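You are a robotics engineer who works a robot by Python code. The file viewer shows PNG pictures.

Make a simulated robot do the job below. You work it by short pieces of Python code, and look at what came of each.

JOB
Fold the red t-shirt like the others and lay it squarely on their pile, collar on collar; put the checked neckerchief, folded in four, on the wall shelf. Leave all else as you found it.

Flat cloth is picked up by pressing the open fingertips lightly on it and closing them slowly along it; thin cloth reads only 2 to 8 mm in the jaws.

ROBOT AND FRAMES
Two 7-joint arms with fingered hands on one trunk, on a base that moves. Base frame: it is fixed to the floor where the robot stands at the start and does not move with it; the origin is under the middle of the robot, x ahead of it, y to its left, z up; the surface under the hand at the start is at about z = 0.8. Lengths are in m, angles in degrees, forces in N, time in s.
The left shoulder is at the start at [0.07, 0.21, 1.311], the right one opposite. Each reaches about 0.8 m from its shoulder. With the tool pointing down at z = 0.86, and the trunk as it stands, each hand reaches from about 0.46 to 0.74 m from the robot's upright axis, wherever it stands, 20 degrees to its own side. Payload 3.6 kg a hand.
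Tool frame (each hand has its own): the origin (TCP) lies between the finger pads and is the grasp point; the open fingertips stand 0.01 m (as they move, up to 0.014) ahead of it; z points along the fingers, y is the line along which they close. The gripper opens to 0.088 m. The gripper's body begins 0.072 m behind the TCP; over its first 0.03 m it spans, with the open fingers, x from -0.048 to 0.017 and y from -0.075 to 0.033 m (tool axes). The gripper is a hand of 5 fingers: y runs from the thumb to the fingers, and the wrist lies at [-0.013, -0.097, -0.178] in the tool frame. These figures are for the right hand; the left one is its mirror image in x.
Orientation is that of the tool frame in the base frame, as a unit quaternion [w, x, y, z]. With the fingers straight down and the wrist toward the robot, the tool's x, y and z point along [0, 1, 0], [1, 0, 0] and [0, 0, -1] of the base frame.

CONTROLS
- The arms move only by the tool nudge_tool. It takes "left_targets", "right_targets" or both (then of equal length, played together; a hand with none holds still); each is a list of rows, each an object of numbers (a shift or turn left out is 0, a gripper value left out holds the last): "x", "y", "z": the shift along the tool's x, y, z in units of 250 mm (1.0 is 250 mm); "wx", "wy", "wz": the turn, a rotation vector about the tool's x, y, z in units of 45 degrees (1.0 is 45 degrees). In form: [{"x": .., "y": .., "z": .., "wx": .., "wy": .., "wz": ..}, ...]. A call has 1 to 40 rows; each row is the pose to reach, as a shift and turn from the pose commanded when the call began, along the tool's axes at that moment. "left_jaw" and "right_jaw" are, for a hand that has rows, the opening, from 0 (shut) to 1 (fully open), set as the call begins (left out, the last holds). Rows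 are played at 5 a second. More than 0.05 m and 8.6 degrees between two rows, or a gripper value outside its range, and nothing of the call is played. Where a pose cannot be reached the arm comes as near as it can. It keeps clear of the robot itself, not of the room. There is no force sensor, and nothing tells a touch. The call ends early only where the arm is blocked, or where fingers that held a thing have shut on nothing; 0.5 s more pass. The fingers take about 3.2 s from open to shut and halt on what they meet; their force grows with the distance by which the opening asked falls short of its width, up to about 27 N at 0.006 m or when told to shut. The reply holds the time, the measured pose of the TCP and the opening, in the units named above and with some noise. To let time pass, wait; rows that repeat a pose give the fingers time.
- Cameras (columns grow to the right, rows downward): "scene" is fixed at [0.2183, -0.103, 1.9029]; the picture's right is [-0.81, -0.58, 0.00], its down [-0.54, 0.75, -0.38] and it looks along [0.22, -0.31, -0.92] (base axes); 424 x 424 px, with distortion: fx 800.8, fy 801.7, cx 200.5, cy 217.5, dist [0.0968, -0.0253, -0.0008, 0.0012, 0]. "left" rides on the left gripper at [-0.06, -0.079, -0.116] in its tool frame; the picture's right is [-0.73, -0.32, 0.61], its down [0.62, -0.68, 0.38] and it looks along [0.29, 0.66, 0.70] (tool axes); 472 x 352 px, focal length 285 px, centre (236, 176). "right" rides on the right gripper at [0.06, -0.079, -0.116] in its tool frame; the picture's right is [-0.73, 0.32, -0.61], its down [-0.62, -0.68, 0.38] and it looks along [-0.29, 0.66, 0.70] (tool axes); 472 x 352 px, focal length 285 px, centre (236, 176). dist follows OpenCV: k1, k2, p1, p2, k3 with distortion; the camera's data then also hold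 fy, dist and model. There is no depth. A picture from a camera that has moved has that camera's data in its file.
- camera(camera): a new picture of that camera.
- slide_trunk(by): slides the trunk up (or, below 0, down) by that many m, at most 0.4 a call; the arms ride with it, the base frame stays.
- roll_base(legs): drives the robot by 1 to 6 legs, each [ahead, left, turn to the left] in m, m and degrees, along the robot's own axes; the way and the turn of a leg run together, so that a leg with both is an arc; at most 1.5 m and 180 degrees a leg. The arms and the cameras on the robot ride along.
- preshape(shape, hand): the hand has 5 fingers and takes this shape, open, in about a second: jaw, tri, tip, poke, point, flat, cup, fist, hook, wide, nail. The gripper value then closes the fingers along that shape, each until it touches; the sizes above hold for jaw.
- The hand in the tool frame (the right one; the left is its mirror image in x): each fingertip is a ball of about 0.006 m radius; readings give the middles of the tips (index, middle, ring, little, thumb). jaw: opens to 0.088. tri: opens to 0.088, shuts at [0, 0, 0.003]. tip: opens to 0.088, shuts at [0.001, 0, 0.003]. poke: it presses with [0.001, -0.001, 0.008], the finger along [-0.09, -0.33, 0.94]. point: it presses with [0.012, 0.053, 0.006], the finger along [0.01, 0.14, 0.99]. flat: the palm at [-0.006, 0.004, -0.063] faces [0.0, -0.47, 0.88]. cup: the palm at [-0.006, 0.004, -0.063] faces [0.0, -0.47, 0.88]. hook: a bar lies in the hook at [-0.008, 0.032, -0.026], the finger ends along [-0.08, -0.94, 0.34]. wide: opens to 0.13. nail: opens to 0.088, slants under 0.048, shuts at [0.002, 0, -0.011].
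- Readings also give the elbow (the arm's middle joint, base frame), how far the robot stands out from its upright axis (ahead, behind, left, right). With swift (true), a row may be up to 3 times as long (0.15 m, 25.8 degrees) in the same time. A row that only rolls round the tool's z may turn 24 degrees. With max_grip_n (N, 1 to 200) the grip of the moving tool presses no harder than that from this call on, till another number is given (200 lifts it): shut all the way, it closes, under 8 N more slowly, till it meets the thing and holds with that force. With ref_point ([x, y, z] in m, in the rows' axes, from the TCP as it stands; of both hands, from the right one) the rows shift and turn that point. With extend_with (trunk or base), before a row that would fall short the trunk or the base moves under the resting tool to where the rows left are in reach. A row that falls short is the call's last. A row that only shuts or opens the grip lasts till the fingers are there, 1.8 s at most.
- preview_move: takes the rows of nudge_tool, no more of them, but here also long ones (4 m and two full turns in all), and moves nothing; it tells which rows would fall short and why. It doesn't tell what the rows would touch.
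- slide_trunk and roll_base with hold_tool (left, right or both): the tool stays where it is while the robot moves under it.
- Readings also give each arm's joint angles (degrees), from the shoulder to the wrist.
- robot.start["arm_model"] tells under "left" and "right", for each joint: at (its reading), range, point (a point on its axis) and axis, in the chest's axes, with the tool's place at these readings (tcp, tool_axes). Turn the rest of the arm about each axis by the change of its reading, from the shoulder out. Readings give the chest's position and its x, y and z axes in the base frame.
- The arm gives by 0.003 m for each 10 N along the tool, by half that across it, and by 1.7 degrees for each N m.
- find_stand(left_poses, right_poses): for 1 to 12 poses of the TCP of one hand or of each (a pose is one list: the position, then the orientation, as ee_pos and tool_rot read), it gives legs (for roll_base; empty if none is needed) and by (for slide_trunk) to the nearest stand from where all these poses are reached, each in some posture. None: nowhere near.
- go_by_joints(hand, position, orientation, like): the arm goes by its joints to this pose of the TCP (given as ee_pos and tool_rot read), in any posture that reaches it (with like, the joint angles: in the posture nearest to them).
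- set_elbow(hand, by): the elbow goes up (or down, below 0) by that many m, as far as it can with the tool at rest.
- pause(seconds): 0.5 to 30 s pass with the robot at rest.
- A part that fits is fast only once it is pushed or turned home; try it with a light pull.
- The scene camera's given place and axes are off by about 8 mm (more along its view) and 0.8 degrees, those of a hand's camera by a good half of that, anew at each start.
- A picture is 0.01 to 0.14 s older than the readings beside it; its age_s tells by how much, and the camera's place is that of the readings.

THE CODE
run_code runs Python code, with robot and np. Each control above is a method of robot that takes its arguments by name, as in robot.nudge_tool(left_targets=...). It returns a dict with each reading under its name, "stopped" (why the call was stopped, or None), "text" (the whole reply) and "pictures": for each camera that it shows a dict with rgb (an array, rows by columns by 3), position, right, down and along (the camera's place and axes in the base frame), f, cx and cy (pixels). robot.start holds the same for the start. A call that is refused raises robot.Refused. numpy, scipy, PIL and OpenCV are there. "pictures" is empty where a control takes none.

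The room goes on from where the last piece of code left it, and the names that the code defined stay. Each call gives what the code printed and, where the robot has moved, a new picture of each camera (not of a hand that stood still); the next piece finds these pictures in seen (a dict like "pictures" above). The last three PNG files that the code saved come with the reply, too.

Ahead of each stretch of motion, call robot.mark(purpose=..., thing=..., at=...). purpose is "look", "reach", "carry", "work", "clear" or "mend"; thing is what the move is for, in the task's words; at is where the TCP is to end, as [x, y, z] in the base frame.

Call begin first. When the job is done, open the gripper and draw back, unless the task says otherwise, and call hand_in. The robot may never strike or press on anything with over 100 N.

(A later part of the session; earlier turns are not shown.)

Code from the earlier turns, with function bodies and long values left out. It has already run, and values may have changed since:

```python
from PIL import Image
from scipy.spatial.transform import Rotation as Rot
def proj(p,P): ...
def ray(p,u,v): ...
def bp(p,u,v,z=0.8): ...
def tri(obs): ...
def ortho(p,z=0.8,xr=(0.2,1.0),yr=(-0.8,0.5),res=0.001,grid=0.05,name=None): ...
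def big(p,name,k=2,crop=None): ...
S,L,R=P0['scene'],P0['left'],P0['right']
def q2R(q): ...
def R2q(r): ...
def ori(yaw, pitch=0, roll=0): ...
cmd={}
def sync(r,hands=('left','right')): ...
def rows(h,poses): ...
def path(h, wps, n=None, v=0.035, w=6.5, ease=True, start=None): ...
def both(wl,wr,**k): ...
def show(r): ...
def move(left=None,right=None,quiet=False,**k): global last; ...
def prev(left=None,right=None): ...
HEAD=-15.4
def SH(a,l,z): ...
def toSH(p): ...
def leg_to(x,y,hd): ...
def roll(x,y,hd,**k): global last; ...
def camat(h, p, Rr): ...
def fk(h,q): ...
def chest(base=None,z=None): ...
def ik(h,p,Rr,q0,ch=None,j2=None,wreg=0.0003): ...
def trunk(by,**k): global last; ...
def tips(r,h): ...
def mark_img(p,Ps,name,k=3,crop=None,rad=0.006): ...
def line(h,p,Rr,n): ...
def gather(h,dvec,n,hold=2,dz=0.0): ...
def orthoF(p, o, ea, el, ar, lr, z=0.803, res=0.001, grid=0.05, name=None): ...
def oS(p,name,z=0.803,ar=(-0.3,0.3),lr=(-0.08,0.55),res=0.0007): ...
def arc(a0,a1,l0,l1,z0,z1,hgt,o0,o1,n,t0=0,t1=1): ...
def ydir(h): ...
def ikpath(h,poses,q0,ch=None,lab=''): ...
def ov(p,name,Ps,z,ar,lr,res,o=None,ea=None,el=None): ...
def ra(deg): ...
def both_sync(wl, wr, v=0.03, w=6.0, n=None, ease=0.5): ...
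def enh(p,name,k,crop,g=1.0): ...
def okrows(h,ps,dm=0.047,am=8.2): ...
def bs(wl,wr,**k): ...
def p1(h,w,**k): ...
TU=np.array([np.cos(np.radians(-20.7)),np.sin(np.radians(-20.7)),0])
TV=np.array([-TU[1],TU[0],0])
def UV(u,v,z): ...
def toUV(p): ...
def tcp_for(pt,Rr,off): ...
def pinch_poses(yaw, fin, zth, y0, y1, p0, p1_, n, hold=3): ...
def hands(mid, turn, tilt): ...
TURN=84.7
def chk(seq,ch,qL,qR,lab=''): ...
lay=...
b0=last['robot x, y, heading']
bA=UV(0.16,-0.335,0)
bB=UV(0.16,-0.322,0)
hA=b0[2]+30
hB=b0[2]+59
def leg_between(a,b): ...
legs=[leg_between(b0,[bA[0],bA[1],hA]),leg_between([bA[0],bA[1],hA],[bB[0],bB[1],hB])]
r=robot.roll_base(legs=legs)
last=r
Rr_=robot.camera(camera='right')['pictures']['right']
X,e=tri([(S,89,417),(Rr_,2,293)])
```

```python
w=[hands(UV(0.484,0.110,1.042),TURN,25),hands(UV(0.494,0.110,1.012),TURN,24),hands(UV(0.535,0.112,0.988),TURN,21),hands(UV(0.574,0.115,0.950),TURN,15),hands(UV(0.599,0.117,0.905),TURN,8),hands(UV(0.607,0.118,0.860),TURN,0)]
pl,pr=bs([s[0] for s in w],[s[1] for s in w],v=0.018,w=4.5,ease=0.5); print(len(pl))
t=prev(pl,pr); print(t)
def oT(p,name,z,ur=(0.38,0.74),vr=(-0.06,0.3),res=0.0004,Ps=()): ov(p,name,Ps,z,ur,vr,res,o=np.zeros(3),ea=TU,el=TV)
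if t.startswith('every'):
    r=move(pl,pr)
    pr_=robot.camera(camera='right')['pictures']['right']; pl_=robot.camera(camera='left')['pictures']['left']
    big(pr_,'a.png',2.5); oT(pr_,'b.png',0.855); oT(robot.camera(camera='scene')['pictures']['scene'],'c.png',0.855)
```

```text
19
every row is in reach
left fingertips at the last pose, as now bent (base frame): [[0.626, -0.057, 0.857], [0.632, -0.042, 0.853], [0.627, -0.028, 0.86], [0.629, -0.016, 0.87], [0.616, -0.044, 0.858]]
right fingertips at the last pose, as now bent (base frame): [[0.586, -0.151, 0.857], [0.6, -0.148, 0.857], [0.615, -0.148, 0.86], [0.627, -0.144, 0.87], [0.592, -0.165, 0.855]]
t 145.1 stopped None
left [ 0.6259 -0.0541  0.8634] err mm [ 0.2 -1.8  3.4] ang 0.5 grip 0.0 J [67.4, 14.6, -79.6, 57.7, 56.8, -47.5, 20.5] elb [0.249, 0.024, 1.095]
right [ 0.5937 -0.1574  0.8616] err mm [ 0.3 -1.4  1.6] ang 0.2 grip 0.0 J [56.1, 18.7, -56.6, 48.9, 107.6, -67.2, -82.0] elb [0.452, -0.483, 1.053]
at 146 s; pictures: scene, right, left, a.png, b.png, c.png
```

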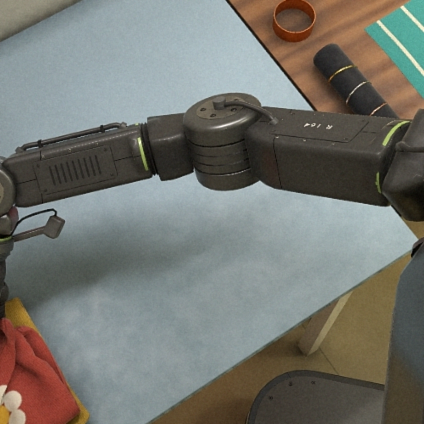

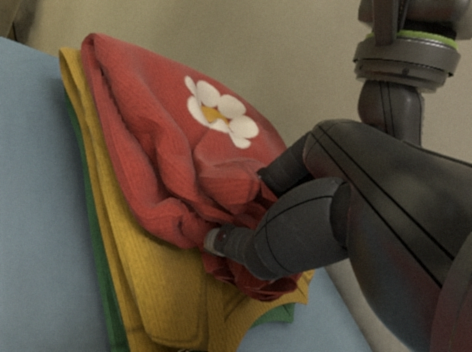

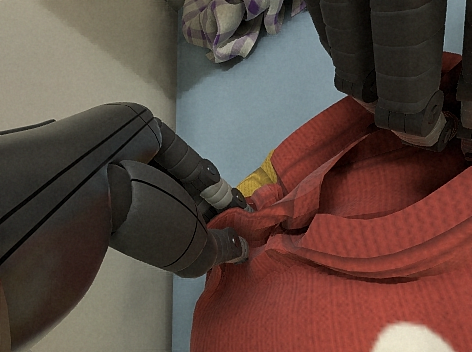

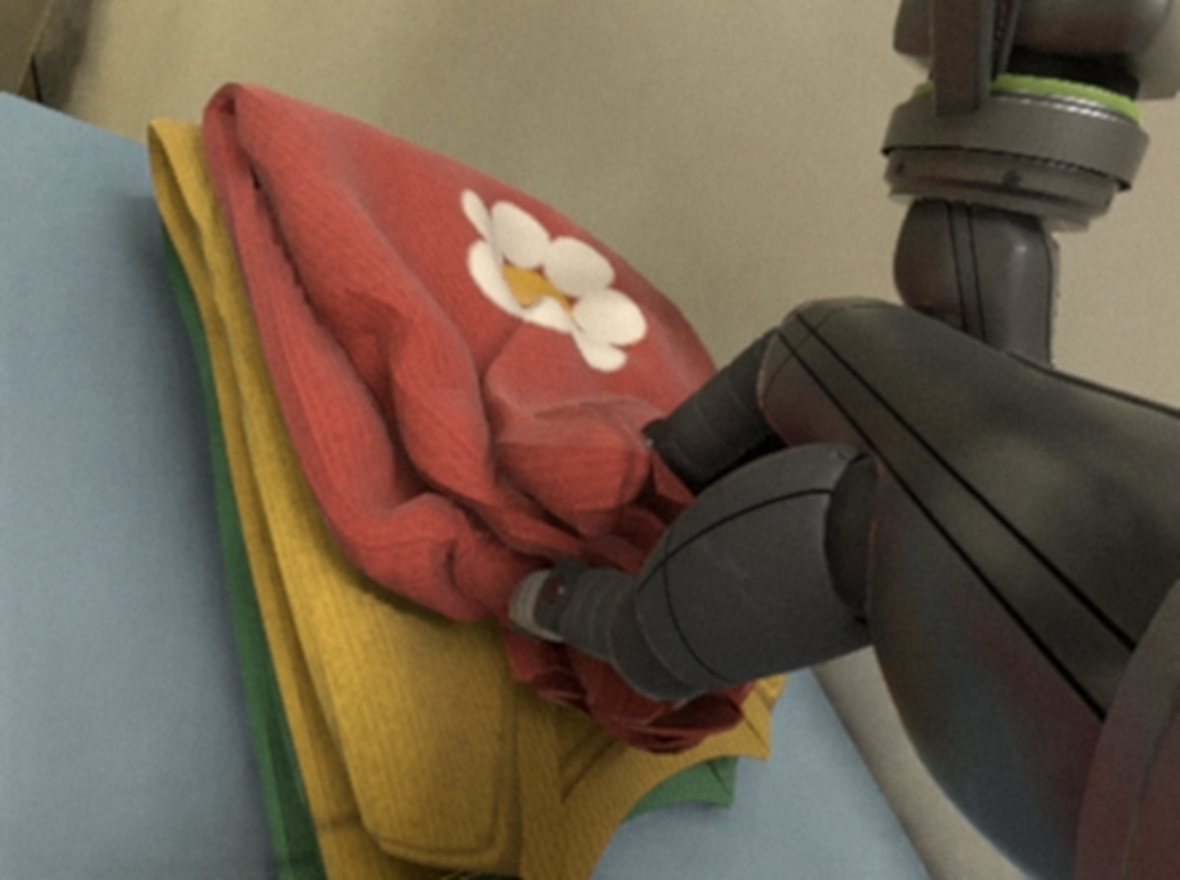

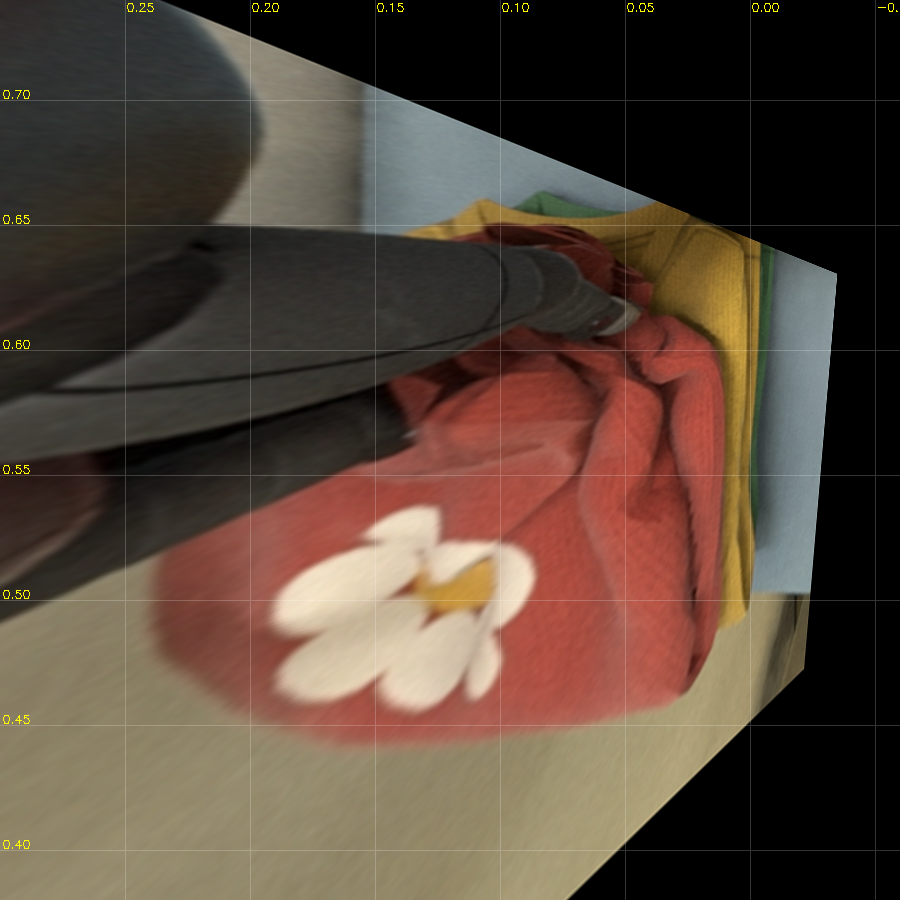

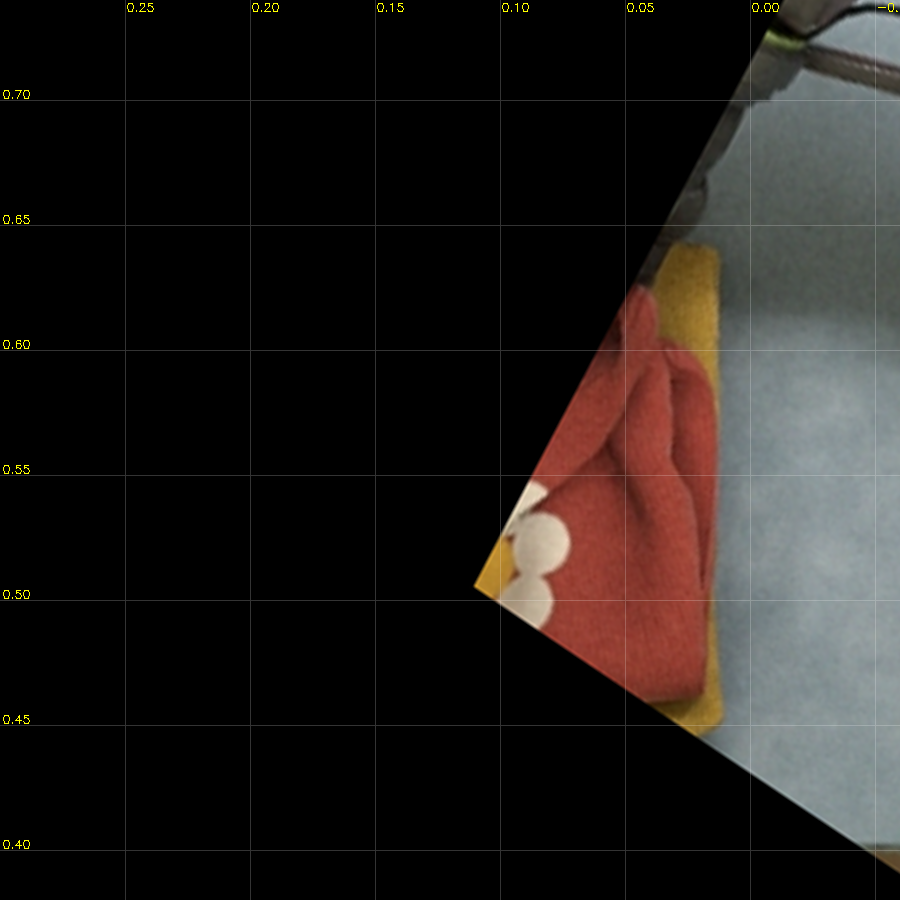

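```python
P37=dict(seen)
print([toUV(t).round(3).tolist() for t in tips(last,'left')],[toUV(t).round(3).tolist() for t in tips(last,'right')])
pR,RR=cmd['right']; finR=pR+RR.apply([0,0.004,0.0035]); zth=(pR+RR.apply([0,-0.009,0.0025]))[2]
pp=pinch_poses(HEAD+45+TURN,finR,zth,(0.004,-0.009),(0.029,-0.029),18,12,8,hold=1)[1:]
pp=[(p+np.array([0,0,-0.006*min(1,(i+1)/8)]),o) for i,(p,o) in enumerate(pp)]
pl=gather('left',ydir('left')*0.013,8,1,dz=-0.002)
t=prev(pl,pp); print(t)
if t.startswith('every'):
    robot.mark(purpose='work',thing='red t-shirt',at=pl[-1][0].tolist())
    r=move(pl,pp,left_jaw=0.46,right_jaw=0.52)
    print([toUV(t).round(3).tolist() for t in tips(last,'left')],[toUV(t).round(3).tolist() for t in tips(last,'right')])
    big(robot.camera(camera='right')['pictures']['right'],'a.png',2.5); big(robot.camera(camera='left')['pictures']['left'],'b.png',2.5)
```

```text
[[0.607, 0.166, 0.86], [0.606, 0.181, 0.856], [0.597, 0.193, 0.863], [0.595, 0.205, 0.874], [0.592, 0.174, 0.862]] [[0.603, 0.064, 0.858], [0.614, 0.072, 0.859], [0.629, 0.077, 0.861], [0.639, 0.086, 0.871], [0.612, 0.053, 0.857]]
every row is in reach
left fingertips at the last pose, as now bent (base frame): [[0.639, -0.057, 0.855], [0.644, -0.042, 0.851], [0.639, -0.028, 0.858], [0.642, -0.016, 0.868], [0.628, -0.045, 0.856]]
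right fingertips at the last pose, as now bent (base frame): [[0.596, -0.173, 0.854], [0.61, -0.171, 0.854], [0.625, -0.17, 0.857], [0.637, -0.165, 0.867], [0.602, -0.187, 0.853]]
t 148.7 stopped None
left [ 0.6395 -0.0536  0.8582] err mm [ 0.8 -0.7  0.2] ang 0.4 grip 0.0154 J [67.6, 11.0, -79.0, 50.9, 58.8, -46.1, 16.4] elb [0.26, 0.008, 1.095]
right [ 0.604  -0.178   0.8575] err mm [0.7 0.1 0.2] ang 0.2 grip 0.0256 J [58.3, 21.7, -61.6, 51.5, 106.2, -66.8, -78.9] elb [0.459, -0.495, 1.064]
[[0.633, 0.175, 0.854], [0.629, 0.189, 0.854], [0.62, 0.201, 0.859], [0.617, 0.214, 0.868], [0.605, 0.171, 0.857]] [[0.612, 0.056, 0.858], [0.622, 0.066, 0.858], [0.635, 0.071, 0.859], [0.645, 0.081, 0.87], [0.64, 0.034, 0.851]]
at 149 s; pictures: scene, right, left, a.png, b.png
```

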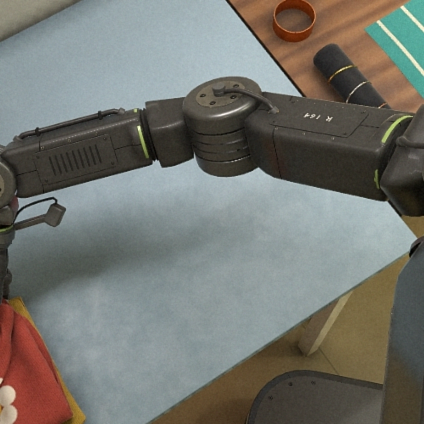

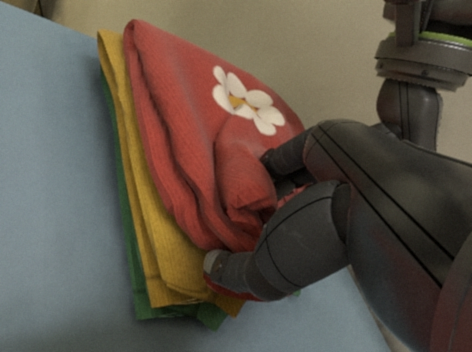

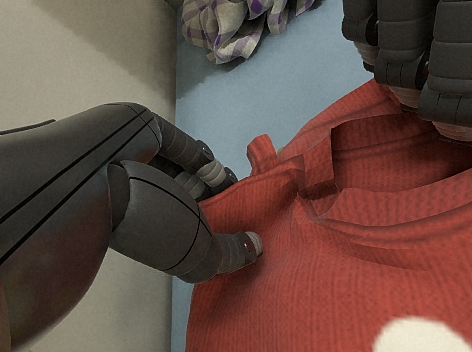

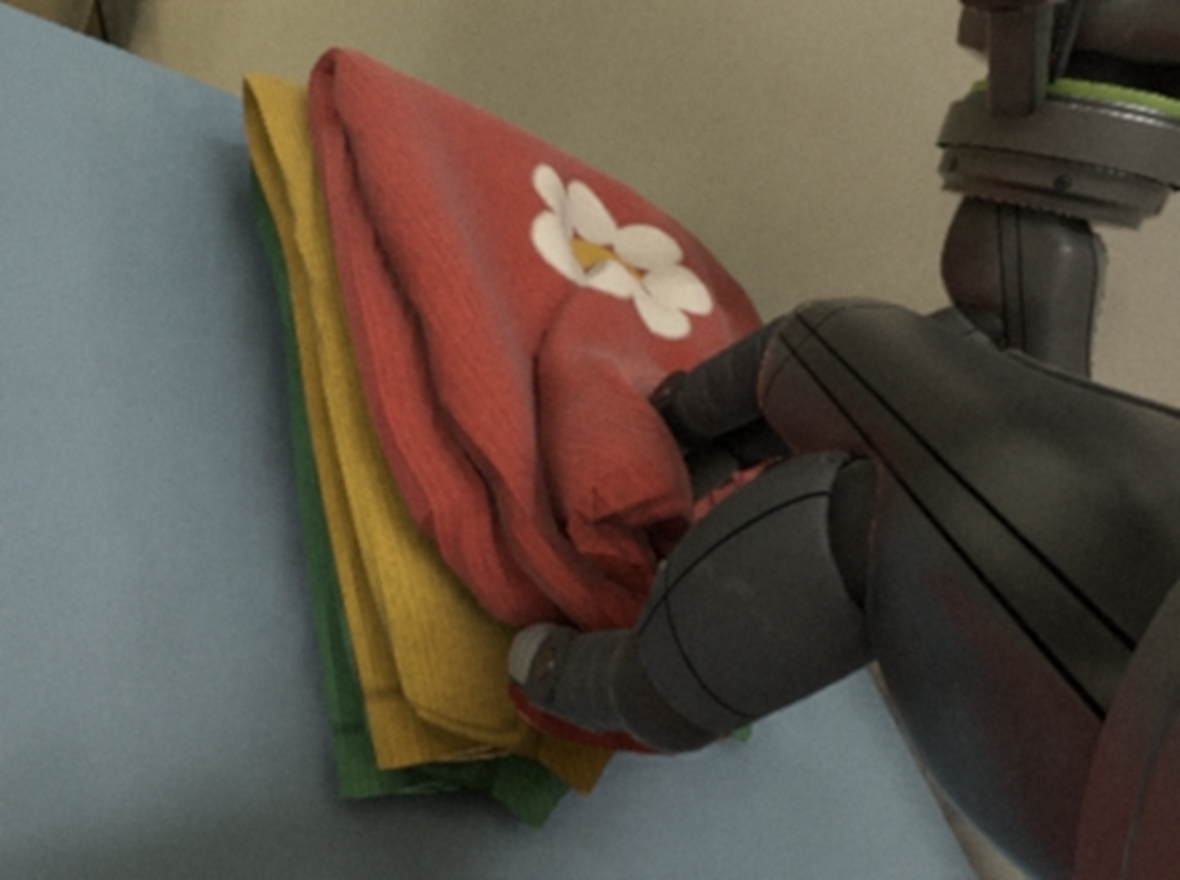

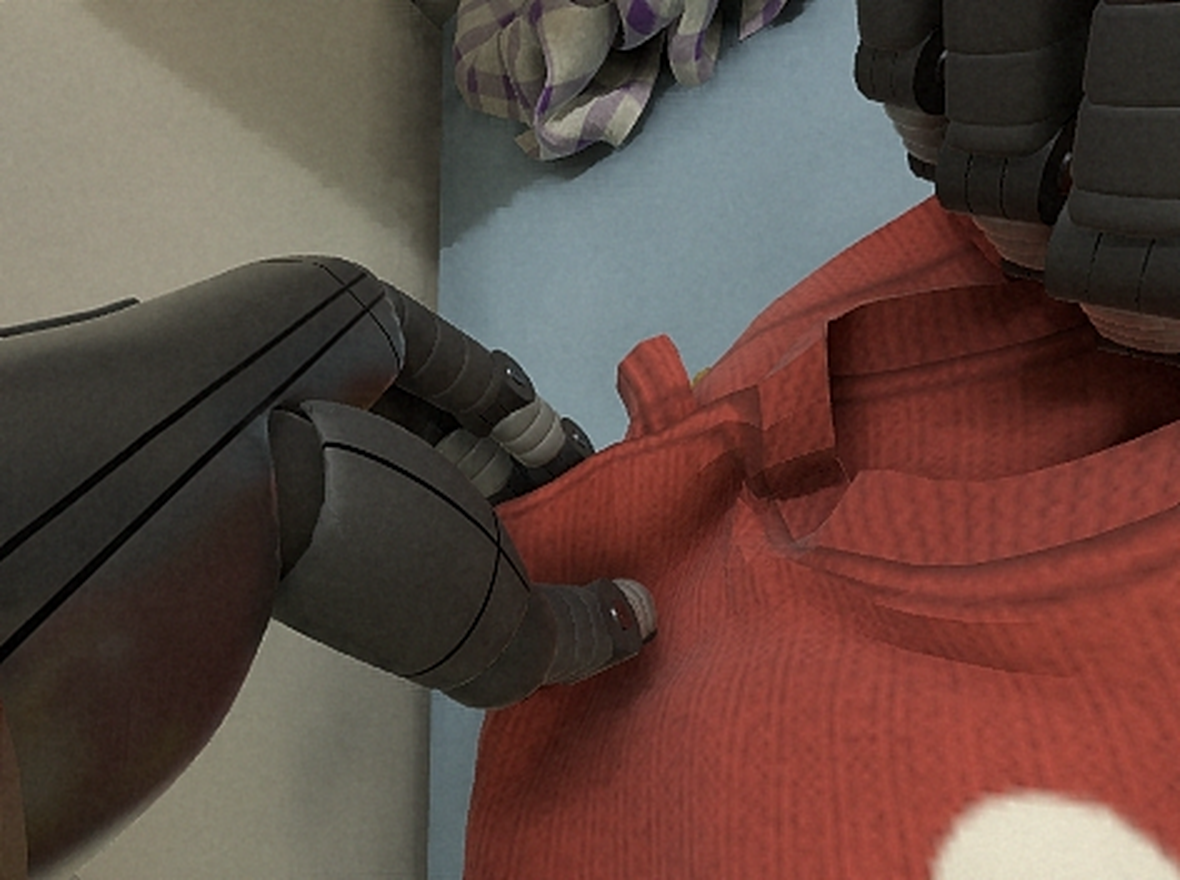

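```python
r=robot.camera(camera='right'); last=r; show(r)
print([toUV(t).round(3).tolist() for t in tips(last,'left')],[toUV(t).round(3).tolist() for t in tips(last,'right')])
P38={k:robot.camera(camera=k)['pictures'][k] for k in('left','right','scene')}
big(P38['right'],'a.png',2.5); big(P38['left'],'b.png',2.5); oT(P38['scene'],'c.png',0.86)
```

```text
Traceback (most recent call last):
  File "code76", line 2, in <module>
    r=robot.camera(camera='right'); last=r; show(r)
                                            ~~~~^^^
  File "code4", line 50, in show
    print('t',r['t'],'stopped',r['stopped'])
              ~^^^^^
KeyError: 't'
at 149 s; pictures: none, as the robot has not moved
```

```python
print(r.keys(), r['text'][:300])
P38={k:robot.camera(camera=k)['pictures'][k] for k in('left','right','scene')}
big(P38['right'],'a.png',2.5); big(P38['left'],'b.png',2.5); oT(P38['scene'],'c.png',0.86)
print(open('now.json').read()[:1500])
```

```text
dict_keys(['stopped', 'text', 'taken', 'pictures']) taken
{"scene": "pics/182_scene", "right": "pics/182_right", "left": "pics/182_left"}
at 149 s; pictures: a.png, b.png, c.png
```

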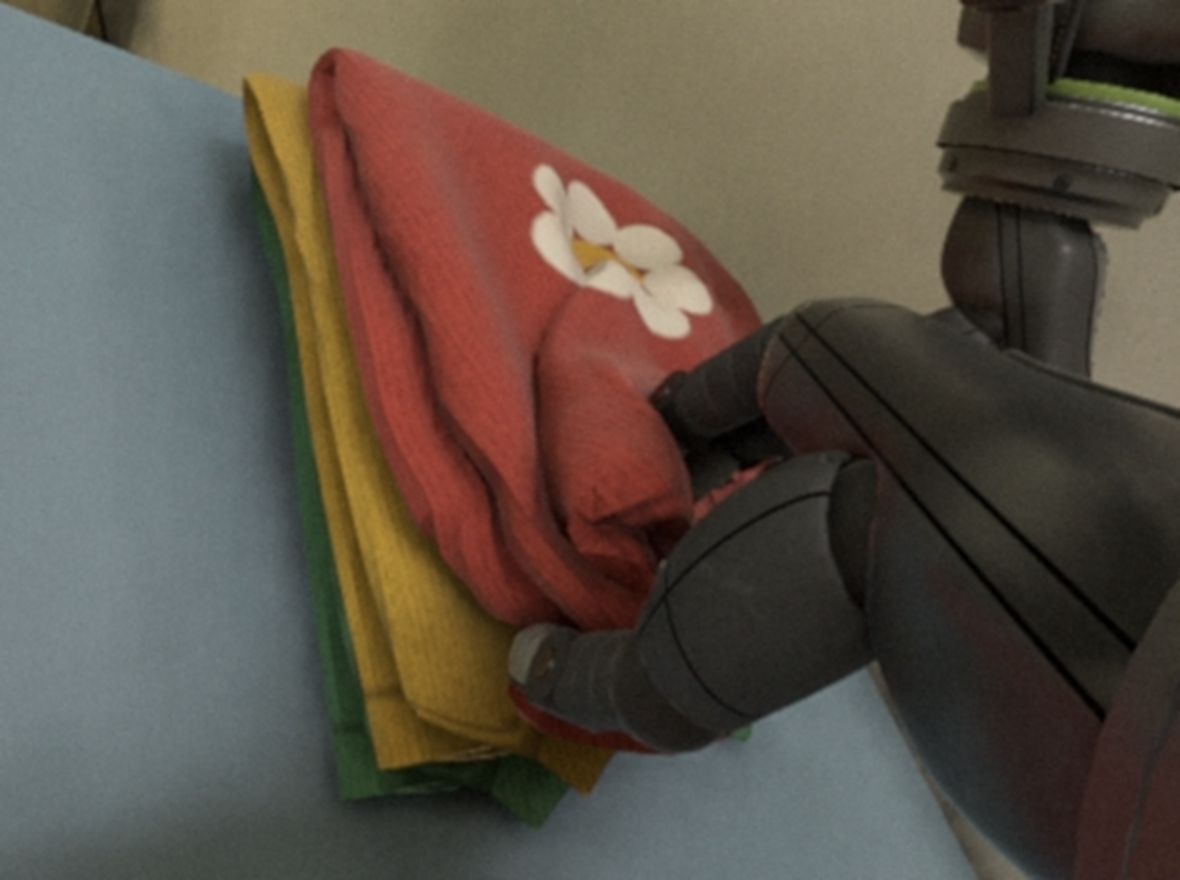

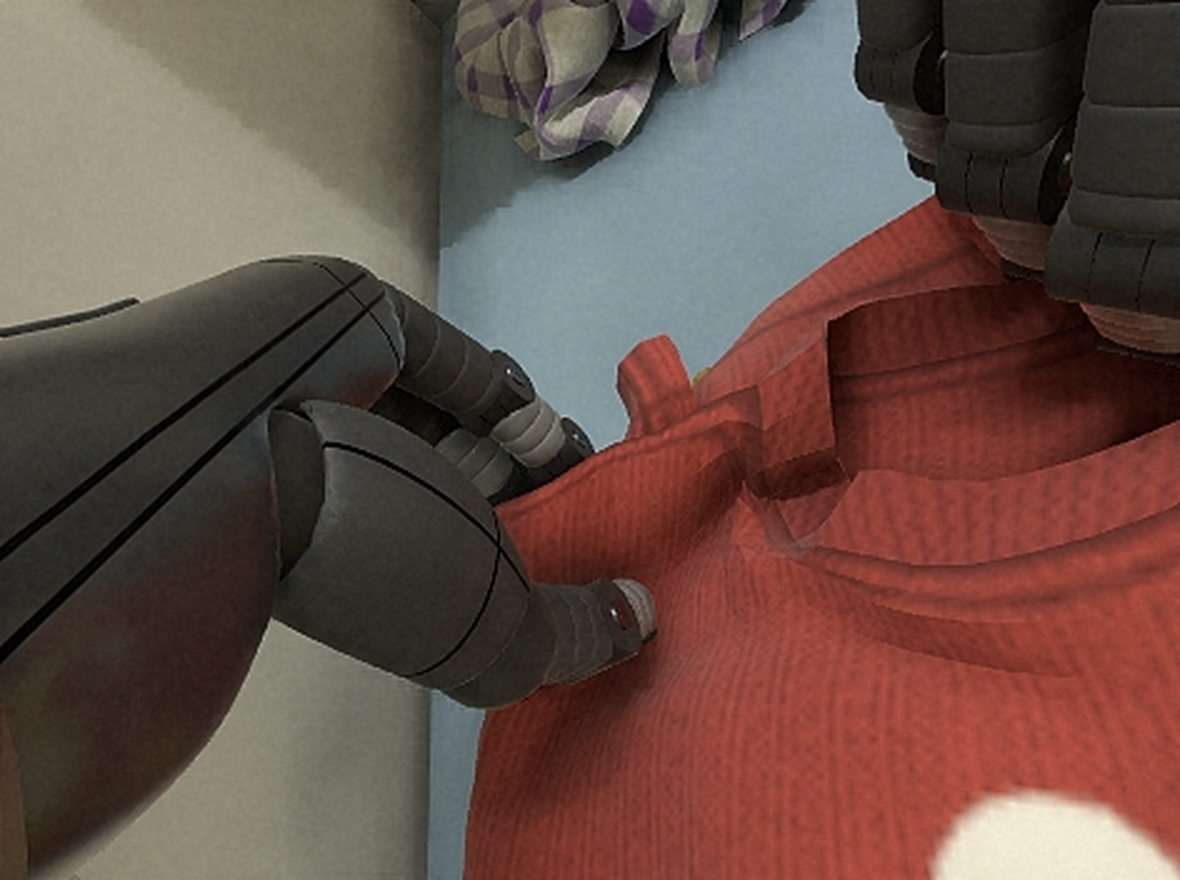

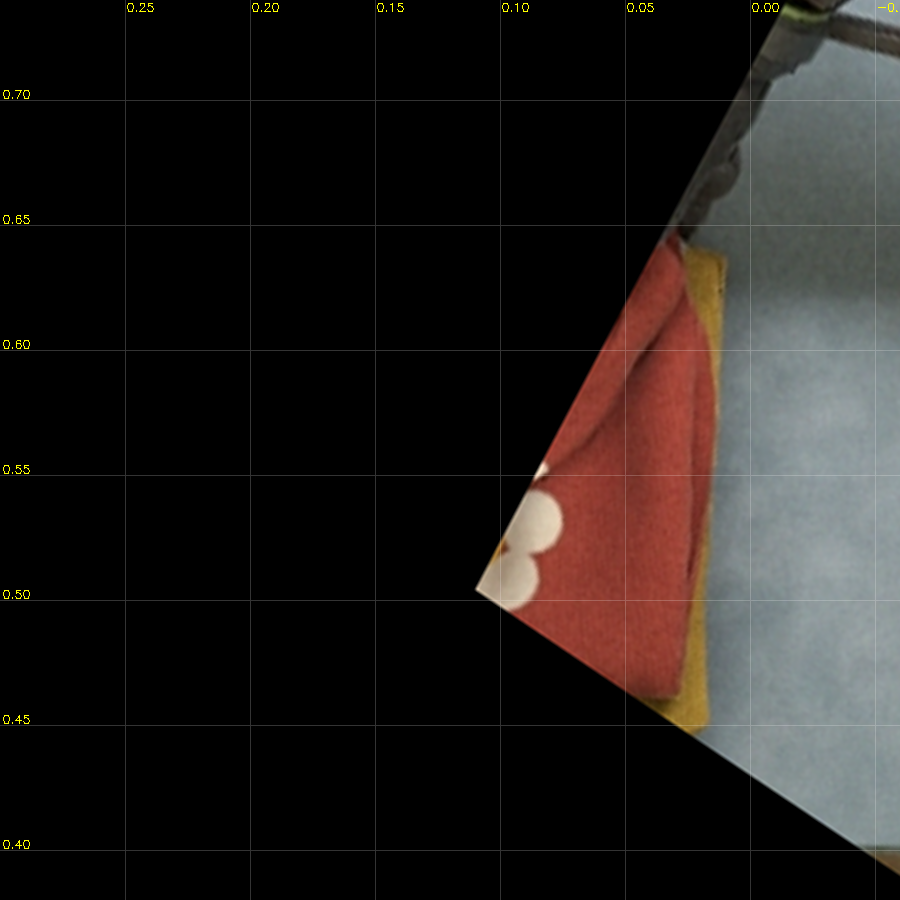

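```python
Pa={}
for c in ('left','right','scene'):
    r=robot.camera(camera=c); Pa[c]=r['pictures'][c]
print(r['text'])
big(Pa['left'],'a.png',2); big(Pa['right'],'b.png',2); big(Pa['scene'],'c.png',2)
```

```text
taken
at 149 s; pictures: a.png, b.png, c.png
```

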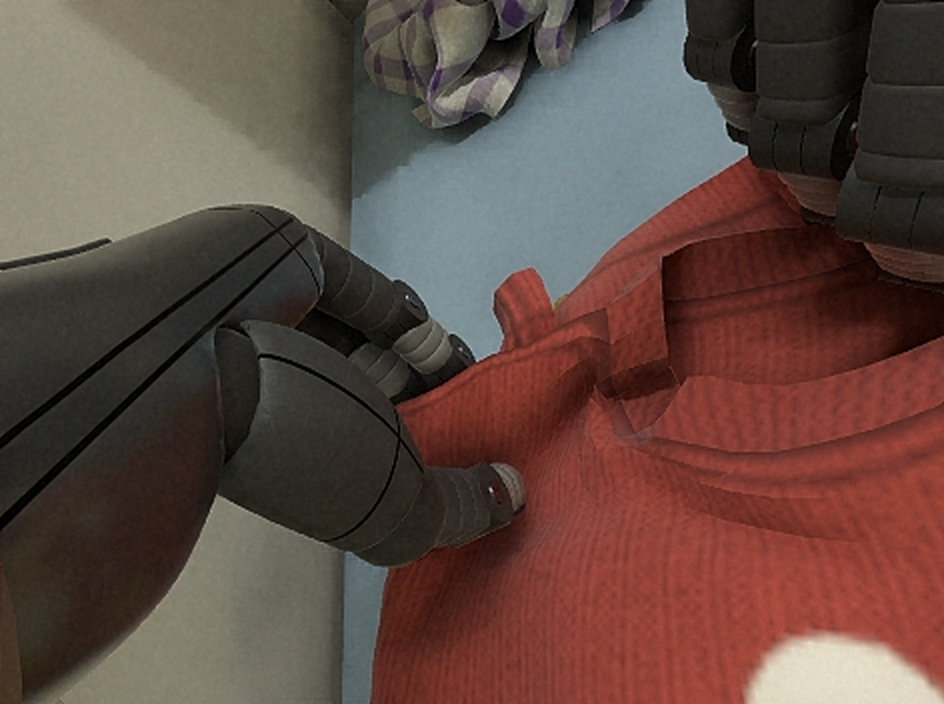

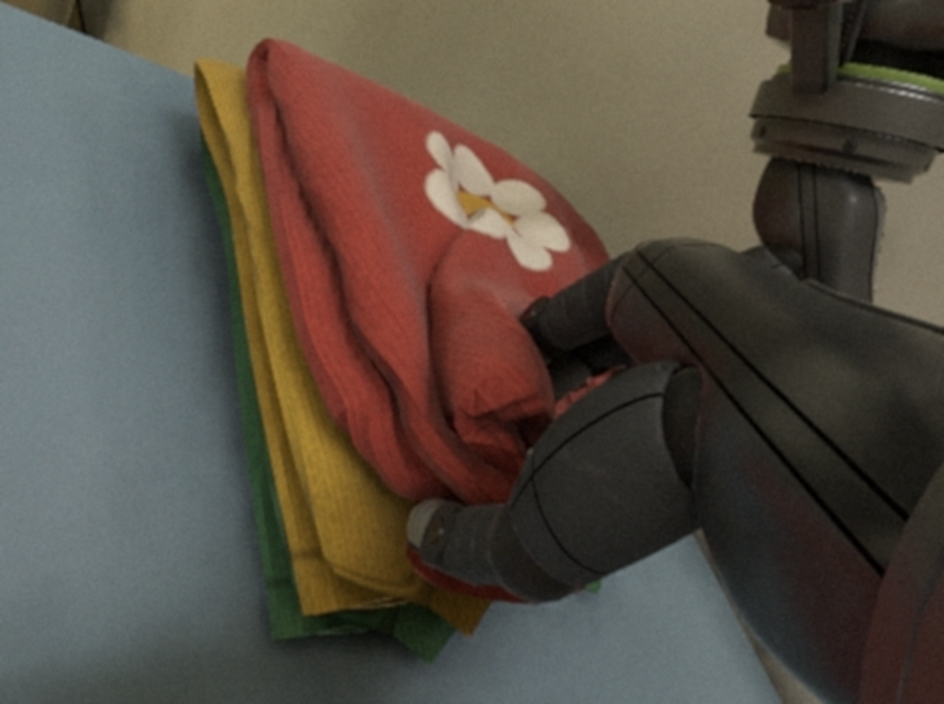

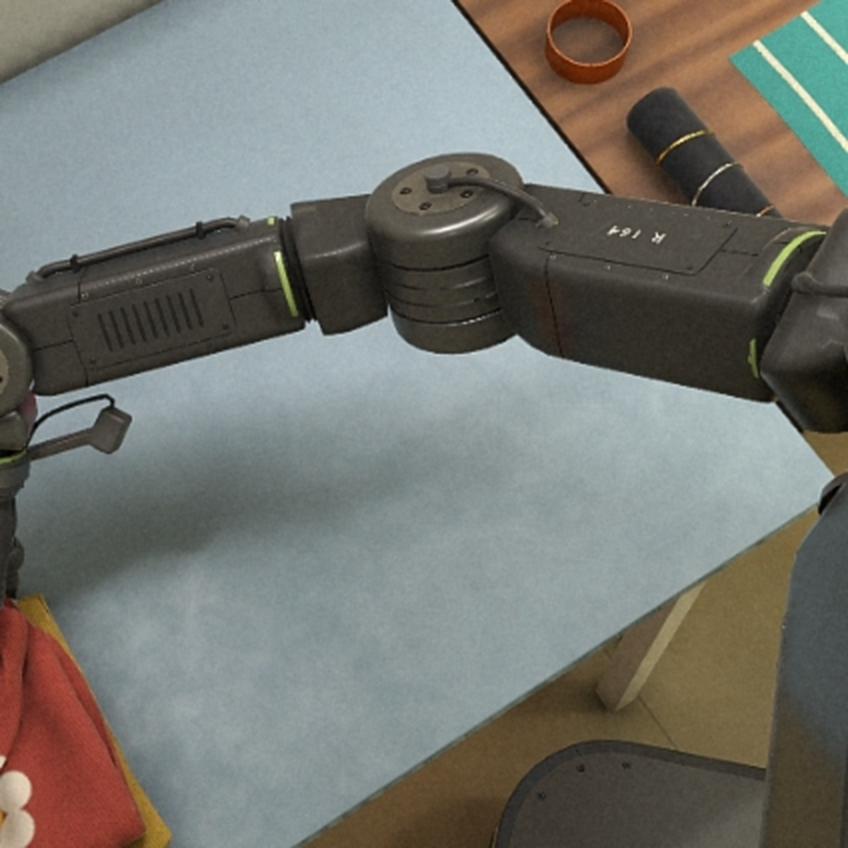

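```python
pl,Rl=cmd['left']; pr,Rr_=cmd['right']
wl=[(pl+[0,0,0.03],Rl),(pl+[0,0,0.09]-0.04*TU,Rl)]
wr=[(pr+[0,0,0.03],Rr_),(pr+[0,0,0.09]-0.03*TV-0.02*TU,ori(105,8))]
a,b=bs(wl,wr,v=0.02)
print(len(a),prev(a,b))
robot.mark(purpose='clear',thing='red t-shirt',at=[float(x) for x in wl[-1][0]])
r=move(a,b)
P39=r['pictures']; print(P39.keys())
```

```text
7 every row is in reach
left fingertips at the last pose, as now bent (base frame): [[0.616, -0.044, 0.944], [0.617, -0.03, 0.944], [0.612, -0.016, 0.948], [0.614, -0.003, 0.958], [0.588, -0.038, 0.946]]
right fingertips at the last pose, as now bent (base frame): [[0.565, -0.183, 0.947], [0.578, -0.179, 0.947], [0.593, -0.181, 0.948], [0.605, -0.177, 0.959], [0.579, -0.217, 0.943]]
t 151.4 stopped None
left [ 0.6014 -0.0382  0.9478] err mm [ 0.1  0.6 -0.2] ang 0.4 grip 0.011 J [73.8, 24.2, -78.0, 74.5, 59.5, -57.6, 25.2] elb [0.227, 0.07, 1.132]
right [ 0.5734 -0.1992  0.947 ] err mm [-0.6 -0.1 -0.3] ang 0.2 grip 0.0448 J [62.0, 36.7, -64.4, 84.4, 97.4, -60.9, -45.8] elb [0.471, -0.569, 1.096]
dict_keys([])
at 151 s; pictures: scene, right, left
```

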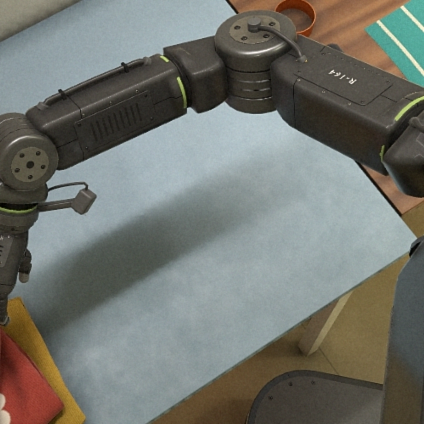

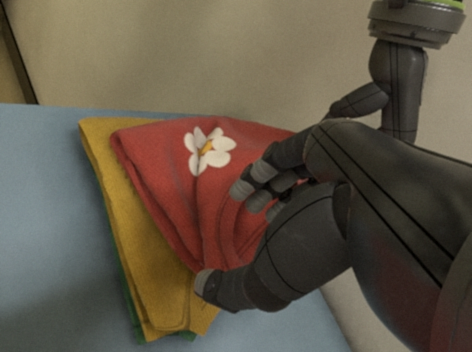

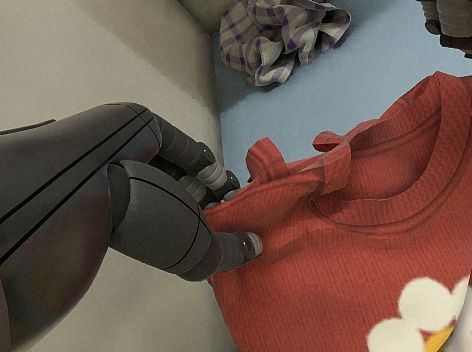

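```python
P39=dict(seen); print(last['text'])
big(P39['left'],'a.png',2); big(P39['right'],'b.png',2); big(P39['scene'],'c.png',4,(0,250,170,424))
```

```text
t: 151.4
left_ee_pos: [0.6014, -0.0382, 0.9478]
left_tool_rot: [-0.008, 0.725, 0.689, -0.004]
left_grip_width: 0.011
left_shape: jaw
left_fingertips: [[-0.0057, 0.0124, 0.0031], [0.0085, 0.0104, 0.0041], [0.0243, 0.0062, 0.0002], [0.0362, 0.0068, -0.0103], [0.0002, -0.0131, 0.0029]]
left_joint angles: [73.8, 24.2, -78.0, 74.5, 59.5, -57.6, 25.2]
left_elbow: [0.227, 0.07, 1.132]
right_ee_pos: [0.5734, -0.1992, 0.947]
right_tool_rot: [-0.008, -0.131, 0.989, 0.07]
right_grip_width: 0.0448
right_shape: jaw
right_fingertips: [[0.0054, 0.0293, 0.0039], [-0.0092, 0.0286, 0.0033], [-0.0223, 0.0294, 0.0003], [-0.0357, 0.0318, -0.0109], [0.0001, -0.0302, 0.0016]]
right_joint angles: [62.0, 36.7, -64.4, 84.4, 97.4, -60.9, -45.8]
right_elbow: [0.471, -0.569, 1.096]
left joints allow a turn about the tool's z of: [60.0, -90.0]
right joints allow a turn about the tool's z of: [180.0, -50.0]
trunk travel left (down, up): [-0.743, 0.197]
robot x, y, heading: [0.0395, -0.3566, 24.6]
stands out: [0.69, 0.27, 0.38, 0.45]
chest position: [0.0406, -0.3572, 1.2077]
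chest axes: [[0.9093, 0.4161, -0.0037], [-0.4161, 0.9093, 0.0004], [0.0035, 0.0012, 1.0]]
at 151 s; pictures: a.png, b.png, c.png
```

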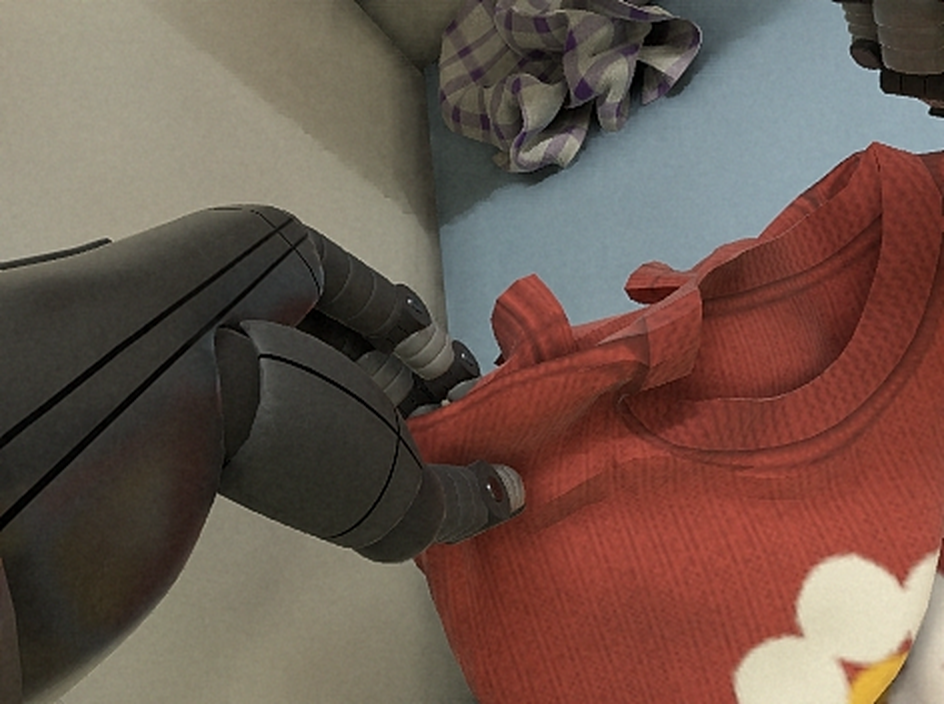

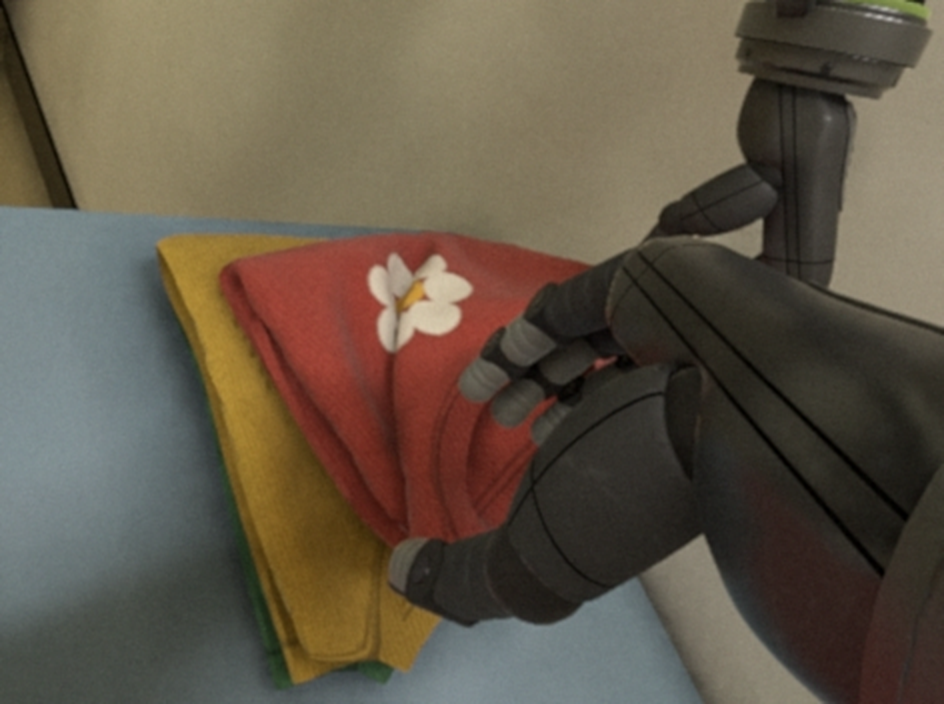

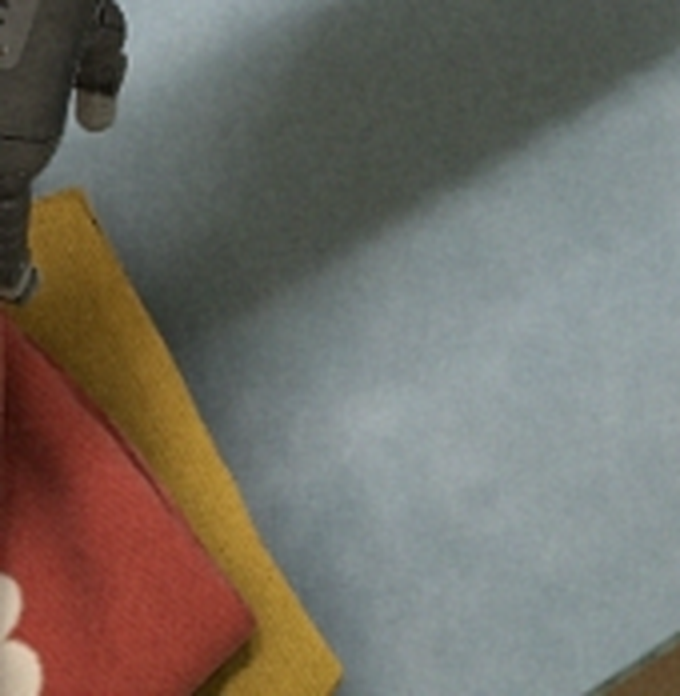

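```python
oT(P39['right'],'a.png',0.85,(0.40,0.72),(-0.04,0.28))
oT(P39['scene'],'b.png',0.85,(0.40,0.72),(-0.04,0.28))
enh(P39['right'],'c.png',4,(60,90,320,352))
for h in ('left','right'): print(h,toUV(P39[h]['position']),[toUV(t) for t in tips(last,h)])
```

```text
left [0.52085076 0.09611226 1.0653    ] [array([0.58956957, 0.1752045 , 0.94445863]), array([0.58331132, 0.18811494, 0.94356715]), array([0.57455755, 0.20187826, 0.94762087]), array([0.57168266, 0.21339557, 0.95817107]), array([0.56349378, 0.17303461, 0.94512558])]
right [ 0.61290391 -0.09487889  1.0507    ] [array([0.58513288, 0.03716315, 0.9472424 ]), array([0.59743079, 0.04506808, 0.94777481]), array([0.60783539, 0.05302341, 0.9508904 ]), array([0.61821386, 0.06149221, 0.96235019]), array([ 0.62407726, -0.00778253,  0.94117188])]
at 151 s; pictures: a.png, b.png, c.png
```

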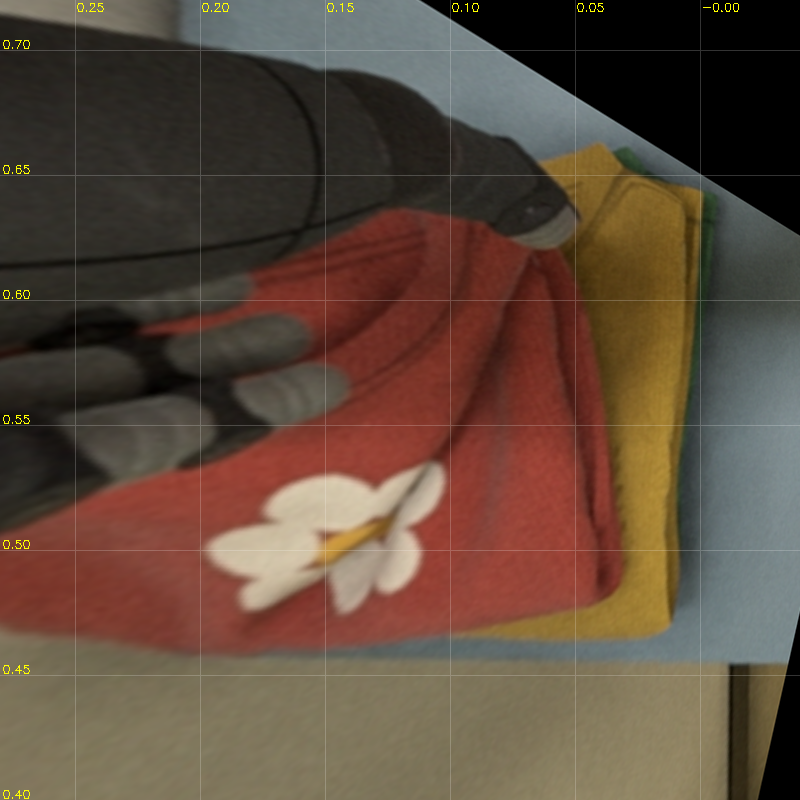

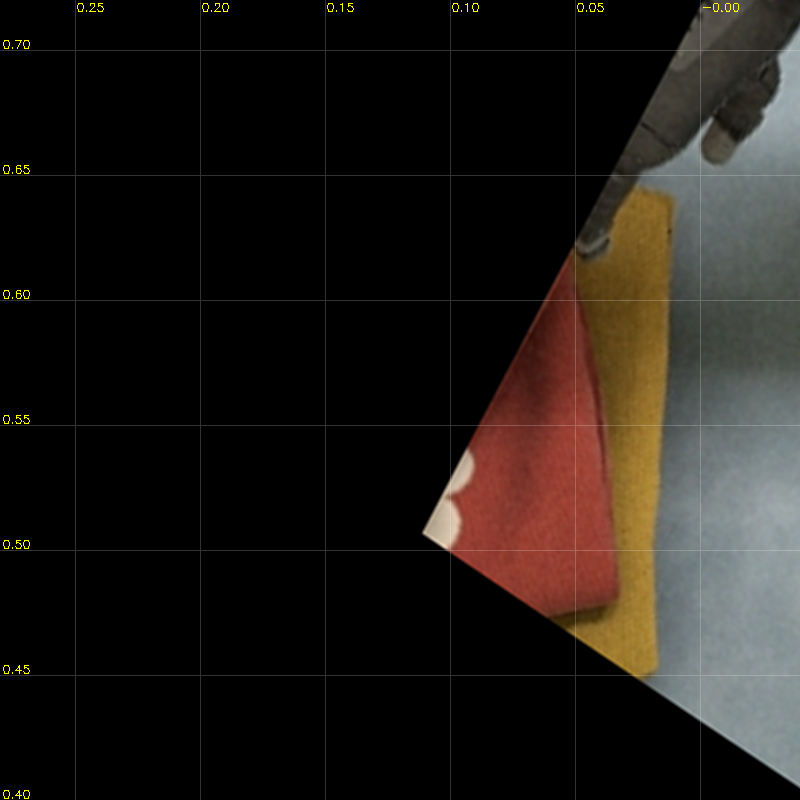

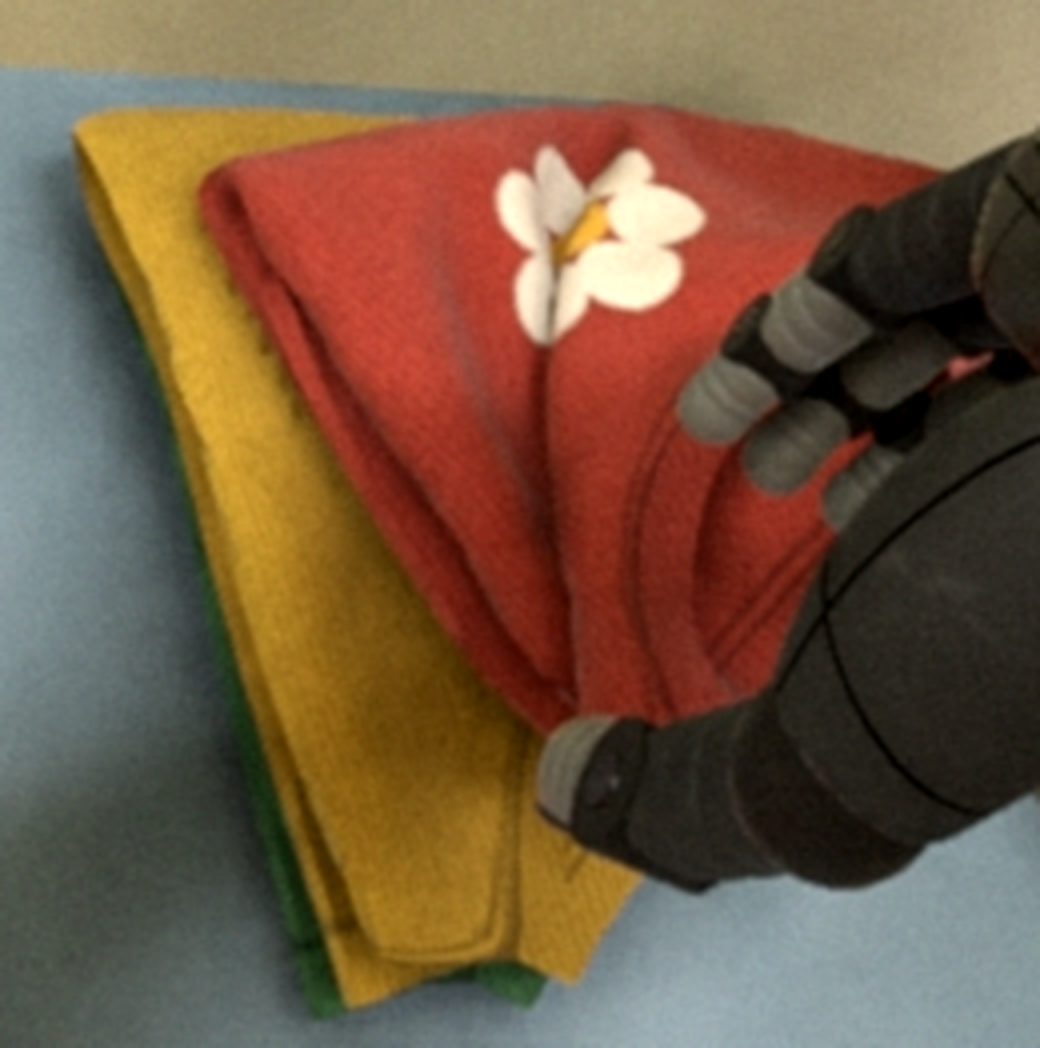

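```python
for n in range(33,39):
    P=globals().get('P%d'%n)
    if P is not None: print(n,{k:(toUV(v['position']).round(3)) for k,v in P.items()})
ims=[]
for n in (34,35,36,37):
    P=globals()['P%d'%n]
    row=[P[k]['rgb'] if k in P else np.zeros((352,472,3),np.uint8) for k in ('left','right')]
    ims.append(np.hstack(row))
Image.fromarray(np.vstack(ims[:2])).resize((1416,1056),Image.LANCZOS).save('a.png')
Image.fromarray(np.vstack(ims[2:])).resize((1416,1056),Image.LANCZOS).save('b.png')
enh(P39['left'],'c.png',4,(200,50,472,260))
```

```text
33 {'scene': array([ 0.241, -0.019,  1.903]), 'right': array([ 0.523, -0.503,  0.942]), 'left': array([ 0.677, -0.395,  0.936])}
34 {'scene': array([ 0.241, -0.019,  1.903]), 'right': array([ 0.538, -0.506,  0.902]), 'left': array([ 0.676, -0.395,  0.936])}
35 {'scene': array([ 0.241, -0.019,  1.903]), 'right': array([ 0.553, -0.413,  1.153]), 'left': array([ 0.619, -0.235,  1.142])}
36 {'scene': array([ 0.241, -0.019,  1.903]), 'right': array([ 0.47 , -0.064,  1.153]), 'left': array([0.354, 0.086, 1.142])}
37 {'scene': array([ 0.241, -0.019,  1.903]), 'right': array([ 0.647, -0.058,  0.948]), 'left': array([0.55 , 0.09 , 0.981])}
38 {'left': array([0.562, 0.095, 0.976]), 'right': array([ 0.657, -0.067,  0.954]), 'scene': array([ 0.241, -0.019,  1.903])}
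at 151 s; pictures: a.png, b.png, c.png
```

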